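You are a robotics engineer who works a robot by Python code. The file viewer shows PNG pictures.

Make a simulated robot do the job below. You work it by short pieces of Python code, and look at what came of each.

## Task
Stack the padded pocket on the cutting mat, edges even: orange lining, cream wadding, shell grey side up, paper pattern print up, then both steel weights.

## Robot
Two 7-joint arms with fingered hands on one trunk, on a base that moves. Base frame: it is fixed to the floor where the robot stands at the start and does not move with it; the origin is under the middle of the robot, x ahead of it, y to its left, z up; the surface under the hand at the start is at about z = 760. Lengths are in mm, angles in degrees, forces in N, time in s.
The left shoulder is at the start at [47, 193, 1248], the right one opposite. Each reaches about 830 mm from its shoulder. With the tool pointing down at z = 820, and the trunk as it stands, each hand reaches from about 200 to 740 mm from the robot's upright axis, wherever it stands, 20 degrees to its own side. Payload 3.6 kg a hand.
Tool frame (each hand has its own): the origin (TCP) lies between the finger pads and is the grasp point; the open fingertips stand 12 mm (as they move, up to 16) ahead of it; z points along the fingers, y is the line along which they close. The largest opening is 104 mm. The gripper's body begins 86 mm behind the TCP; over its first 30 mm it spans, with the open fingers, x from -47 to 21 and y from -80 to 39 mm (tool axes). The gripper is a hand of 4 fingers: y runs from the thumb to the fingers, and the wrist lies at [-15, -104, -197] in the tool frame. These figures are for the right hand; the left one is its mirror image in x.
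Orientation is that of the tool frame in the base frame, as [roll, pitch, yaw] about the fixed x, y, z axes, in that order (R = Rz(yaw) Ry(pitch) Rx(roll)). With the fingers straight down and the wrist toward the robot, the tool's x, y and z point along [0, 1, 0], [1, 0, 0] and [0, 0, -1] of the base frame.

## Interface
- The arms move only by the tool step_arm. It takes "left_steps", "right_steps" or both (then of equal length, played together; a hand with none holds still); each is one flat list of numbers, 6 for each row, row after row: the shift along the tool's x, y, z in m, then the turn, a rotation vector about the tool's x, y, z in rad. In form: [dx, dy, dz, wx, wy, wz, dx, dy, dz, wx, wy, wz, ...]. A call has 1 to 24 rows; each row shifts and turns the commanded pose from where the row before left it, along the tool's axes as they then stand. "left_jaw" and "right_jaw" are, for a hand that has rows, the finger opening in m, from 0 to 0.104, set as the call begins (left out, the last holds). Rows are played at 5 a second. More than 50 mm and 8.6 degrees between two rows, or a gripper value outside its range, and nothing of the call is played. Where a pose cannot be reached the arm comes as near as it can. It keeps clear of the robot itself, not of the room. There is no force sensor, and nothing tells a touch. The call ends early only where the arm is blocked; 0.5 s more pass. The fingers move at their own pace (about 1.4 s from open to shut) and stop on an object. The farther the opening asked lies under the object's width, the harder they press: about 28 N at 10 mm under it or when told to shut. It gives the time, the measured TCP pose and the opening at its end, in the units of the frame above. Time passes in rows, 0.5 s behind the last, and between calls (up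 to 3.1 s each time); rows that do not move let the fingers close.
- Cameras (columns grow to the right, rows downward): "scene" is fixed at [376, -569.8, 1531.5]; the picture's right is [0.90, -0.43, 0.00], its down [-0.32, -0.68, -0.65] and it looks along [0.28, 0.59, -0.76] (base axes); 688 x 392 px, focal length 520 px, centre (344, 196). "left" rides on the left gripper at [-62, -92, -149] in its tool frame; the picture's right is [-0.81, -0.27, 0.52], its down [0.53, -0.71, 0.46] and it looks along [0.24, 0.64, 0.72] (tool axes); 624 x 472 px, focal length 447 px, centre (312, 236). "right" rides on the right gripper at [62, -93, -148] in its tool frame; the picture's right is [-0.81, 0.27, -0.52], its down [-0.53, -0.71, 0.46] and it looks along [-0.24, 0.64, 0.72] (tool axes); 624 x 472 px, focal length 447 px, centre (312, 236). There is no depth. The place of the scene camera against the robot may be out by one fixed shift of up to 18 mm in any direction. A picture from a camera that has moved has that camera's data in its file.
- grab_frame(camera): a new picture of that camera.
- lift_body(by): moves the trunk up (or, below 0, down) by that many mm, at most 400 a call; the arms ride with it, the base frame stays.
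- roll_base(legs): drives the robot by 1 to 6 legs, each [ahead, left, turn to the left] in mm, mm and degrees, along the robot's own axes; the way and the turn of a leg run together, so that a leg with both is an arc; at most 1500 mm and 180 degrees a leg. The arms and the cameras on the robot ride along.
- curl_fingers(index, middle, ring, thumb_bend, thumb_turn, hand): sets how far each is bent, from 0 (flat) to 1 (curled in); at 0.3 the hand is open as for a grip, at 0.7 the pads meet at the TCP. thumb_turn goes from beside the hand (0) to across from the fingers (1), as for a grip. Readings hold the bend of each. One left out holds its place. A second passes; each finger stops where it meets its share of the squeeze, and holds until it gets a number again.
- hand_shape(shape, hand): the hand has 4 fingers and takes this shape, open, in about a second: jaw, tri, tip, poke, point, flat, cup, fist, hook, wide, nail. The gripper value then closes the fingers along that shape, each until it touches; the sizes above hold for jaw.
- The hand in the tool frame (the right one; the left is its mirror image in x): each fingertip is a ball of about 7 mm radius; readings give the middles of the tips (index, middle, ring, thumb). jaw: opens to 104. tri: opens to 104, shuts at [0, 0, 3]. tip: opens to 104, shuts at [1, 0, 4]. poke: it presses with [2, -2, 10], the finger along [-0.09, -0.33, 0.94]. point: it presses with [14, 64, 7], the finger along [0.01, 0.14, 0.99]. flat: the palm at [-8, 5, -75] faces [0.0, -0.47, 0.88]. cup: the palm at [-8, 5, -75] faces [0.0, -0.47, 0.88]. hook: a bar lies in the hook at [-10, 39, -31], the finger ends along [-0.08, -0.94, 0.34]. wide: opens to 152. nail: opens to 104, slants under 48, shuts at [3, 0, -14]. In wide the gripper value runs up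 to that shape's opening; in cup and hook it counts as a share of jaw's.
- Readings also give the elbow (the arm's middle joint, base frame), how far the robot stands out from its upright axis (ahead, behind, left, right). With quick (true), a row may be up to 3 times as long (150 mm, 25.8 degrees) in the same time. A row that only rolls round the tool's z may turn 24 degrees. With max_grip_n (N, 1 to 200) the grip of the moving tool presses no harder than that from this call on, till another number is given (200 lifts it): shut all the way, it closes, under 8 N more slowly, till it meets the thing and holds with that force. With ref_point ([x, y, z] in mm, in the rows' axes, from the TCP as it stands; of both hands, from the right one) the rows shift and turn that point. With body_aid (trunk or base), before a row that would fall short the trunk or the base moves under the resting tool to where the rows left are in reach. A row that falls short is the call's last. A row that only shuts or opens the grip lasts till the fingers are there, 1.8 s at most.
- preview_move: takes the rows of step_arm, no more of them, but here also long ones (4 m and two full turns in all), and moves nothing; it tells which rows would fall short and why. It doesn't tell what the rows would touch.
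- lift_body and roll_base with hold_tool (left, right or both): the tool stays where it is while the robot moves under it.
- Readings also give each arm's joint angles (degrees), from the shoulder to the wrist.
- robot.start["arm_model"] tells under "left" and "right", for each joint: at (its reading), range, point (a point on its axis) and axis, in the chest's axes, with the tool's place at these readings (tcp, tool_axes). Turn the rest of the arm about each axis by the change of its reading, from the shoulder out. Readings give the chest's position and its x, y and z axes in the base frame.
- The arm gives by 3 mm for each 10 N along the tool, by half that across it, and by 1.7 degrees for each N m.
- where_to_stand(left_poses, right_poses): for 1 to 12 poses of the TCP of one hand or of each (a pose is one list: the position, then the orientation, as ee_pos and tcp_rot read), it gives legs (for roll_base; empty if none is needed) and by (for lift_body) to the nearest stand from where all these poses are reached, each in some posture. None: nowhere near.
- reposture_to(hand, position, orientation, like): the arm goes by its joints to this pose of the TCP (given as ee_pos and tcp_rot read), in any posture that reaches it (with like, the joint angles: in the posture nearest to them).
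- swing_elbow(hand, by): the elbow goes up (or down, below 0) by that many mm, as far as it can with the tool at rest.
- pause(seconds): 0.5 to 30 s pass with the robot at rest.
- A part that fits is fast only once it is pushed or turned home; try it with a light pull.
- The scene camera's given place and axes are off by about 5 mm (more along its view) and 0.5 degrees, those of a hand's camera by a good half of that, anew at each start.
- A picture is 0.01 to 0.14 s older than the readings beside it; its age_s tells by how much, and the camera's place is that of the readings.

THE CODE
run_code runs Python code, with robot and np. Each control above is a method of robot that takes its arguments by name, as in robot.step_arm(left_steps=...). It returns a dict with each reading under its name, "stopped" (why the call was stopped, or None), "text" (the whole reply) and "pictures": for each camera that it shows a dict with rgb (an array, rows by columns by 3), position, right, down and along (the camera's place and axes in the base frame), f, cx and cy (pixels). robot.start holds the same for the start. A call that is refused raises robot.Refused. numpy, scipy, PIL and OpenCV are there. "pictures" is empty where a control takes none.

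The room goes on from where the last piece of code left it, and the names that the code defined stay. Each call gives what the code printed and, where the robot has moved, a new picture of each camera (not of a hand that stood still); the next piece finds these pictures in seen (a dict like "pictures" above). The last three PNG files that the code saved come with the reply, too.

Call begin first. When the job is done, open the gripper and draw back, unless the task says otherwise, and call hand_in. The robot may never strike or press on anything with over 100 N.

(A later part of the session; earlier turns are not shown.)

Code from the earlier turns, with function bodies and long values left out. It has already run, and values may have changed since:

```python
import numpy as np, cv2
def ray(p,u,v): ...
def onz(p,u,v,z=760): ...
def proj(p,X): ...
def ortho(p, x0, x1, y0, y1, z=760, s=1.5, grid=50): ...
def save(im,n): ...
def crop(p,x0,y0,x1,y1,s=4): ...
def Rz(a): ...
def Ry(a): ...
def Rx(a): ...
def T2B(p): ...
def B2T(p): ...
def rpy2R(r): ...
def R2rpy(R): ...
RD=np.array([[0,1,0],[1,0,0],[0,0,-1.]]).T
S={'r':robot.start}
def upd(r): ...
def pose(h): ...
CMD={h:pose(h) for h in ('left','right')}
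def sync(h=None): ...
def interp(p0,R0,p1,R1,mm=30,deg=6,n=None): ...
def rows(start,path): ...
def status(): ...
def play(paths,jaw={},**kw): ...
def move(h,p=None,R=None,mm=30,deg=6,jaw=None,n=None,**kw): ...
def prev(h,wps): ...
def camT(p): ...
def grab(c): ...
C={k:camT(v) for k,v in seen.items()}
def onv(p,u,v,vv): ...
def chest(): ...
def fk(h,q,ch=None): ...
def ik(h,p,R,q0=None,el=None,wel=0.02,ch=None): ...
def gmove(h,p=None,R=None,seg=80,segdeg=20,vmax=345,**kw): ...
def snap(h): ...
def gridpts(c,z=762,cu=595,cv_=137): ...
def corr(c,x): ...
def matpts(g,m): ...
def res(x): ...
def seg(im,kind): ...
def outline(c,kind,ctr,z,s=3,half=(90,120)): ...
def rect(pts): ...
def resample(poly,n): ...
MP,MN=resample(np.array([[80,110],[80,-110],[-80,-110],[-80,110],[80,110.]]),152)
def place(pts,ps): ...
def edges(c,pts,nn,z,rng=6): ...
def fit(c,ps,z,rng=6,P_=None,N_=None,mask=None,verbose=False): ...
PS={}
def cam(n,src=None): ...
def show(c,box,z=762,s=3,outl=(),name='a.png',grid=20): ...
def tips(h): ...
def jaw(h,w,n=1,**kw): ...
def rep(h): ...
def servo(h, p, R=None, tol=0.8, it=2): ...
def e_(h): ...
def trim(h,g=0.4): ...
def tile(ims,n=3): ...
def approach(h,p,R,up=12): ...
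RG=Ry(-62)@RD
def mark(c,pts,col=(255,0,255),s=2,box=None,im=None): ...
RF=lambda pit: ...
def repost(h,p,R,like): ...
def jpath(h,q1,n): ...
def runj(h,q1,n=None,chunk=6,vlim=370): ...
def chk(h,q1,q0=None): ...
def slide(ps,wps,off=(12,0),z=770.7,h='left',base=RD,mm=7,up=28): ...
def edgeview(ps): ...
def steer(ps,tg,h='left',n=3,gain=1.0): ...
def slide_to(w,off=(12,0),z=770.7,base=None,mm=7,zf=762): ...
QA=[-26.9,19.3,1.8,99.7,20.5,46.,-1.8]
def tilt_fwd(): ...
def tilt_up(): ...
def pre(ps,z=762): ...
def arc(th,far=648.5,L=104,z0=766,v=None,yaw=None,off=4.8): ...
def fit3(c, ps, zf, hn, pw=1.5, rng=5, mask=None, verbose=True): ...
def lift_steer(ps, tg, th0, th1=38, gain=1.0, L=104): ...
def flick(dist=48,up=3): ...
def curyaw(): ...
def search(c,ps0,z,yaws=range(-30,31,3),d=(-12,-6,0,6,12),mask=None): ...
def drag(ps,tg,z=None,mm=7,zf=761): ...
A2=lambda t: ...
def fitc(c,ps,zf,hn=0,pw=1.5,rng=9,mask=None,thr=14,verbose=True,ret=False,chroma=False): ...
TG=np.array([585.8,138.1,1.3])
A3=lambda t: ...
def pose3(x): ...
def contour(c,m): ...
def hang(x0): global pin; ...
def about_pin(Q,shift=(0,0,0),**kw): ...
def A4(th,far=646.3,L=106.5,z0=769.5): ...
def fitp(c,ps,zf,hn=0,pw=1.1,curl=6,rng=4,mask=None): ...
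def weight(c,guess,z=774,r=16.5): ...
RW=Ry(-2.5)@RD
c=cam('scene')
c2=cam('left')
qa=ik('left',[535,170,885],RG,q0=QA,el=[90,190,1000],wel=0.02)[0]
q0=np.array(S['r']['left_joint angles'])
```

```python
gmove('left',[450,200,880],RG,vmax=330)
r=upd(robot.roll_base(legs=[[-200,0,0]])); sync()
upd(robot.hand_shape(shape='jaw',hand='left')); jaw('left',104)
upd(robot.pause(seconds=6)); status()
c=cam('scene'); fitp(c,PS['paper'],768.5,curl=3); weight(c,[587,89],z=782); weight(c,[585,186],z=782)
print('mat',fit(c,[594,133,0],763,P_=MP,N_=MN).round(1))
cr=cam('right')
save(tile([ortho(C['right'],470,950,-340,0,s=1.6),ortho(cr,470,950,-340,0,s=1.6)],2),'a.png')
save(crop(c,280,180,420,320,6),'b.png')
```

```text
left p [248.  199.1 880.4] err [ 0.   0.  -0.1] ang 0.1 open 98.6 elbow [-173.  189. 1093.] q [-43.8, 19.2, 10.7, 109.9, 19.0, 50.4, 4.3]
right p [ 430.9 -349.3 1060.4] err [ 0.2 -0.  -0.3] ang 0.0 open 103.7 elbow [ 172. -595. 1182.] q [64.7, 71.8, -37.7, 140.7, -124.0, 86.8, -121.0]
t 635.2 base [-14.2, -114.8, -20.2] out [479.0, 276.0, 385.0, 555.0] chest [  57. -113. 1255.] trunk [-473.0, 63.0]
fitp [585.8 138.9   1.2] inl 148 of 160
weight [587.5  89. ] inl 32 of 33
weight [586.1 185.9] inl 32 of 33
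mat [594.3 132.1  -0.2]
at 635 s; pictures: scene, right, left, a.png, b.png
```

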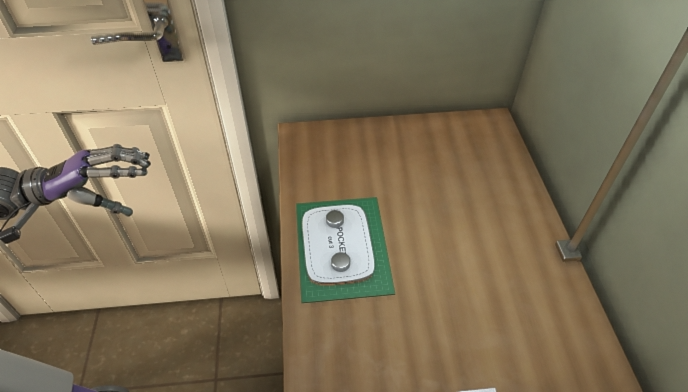

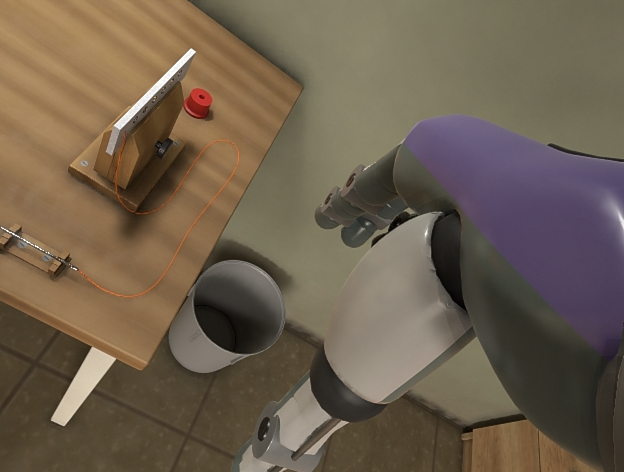

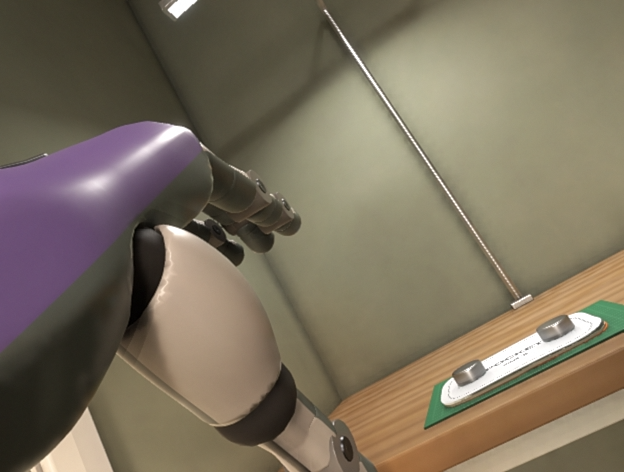

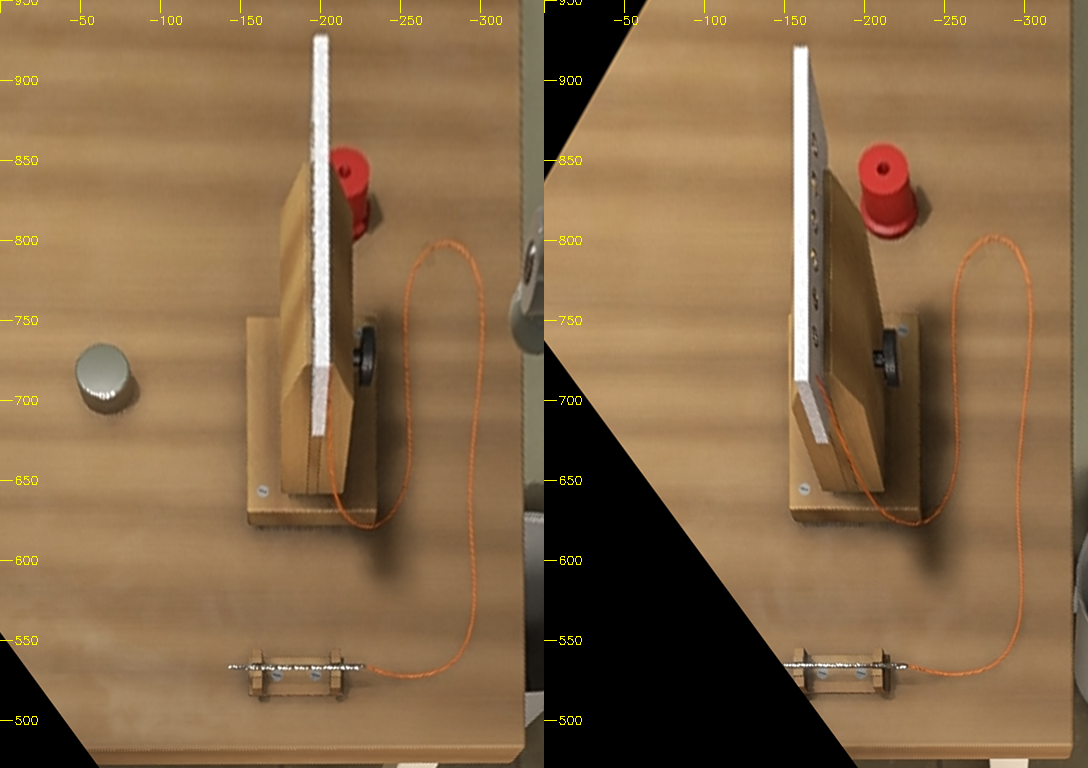

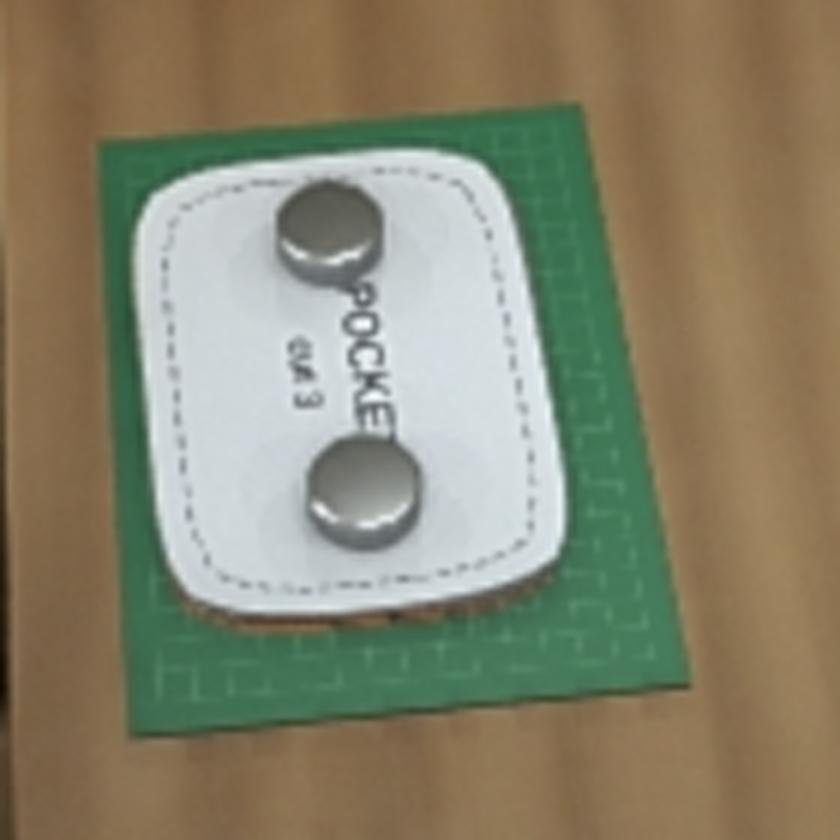

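Request:
hand_in()

```text
Handed in.
```

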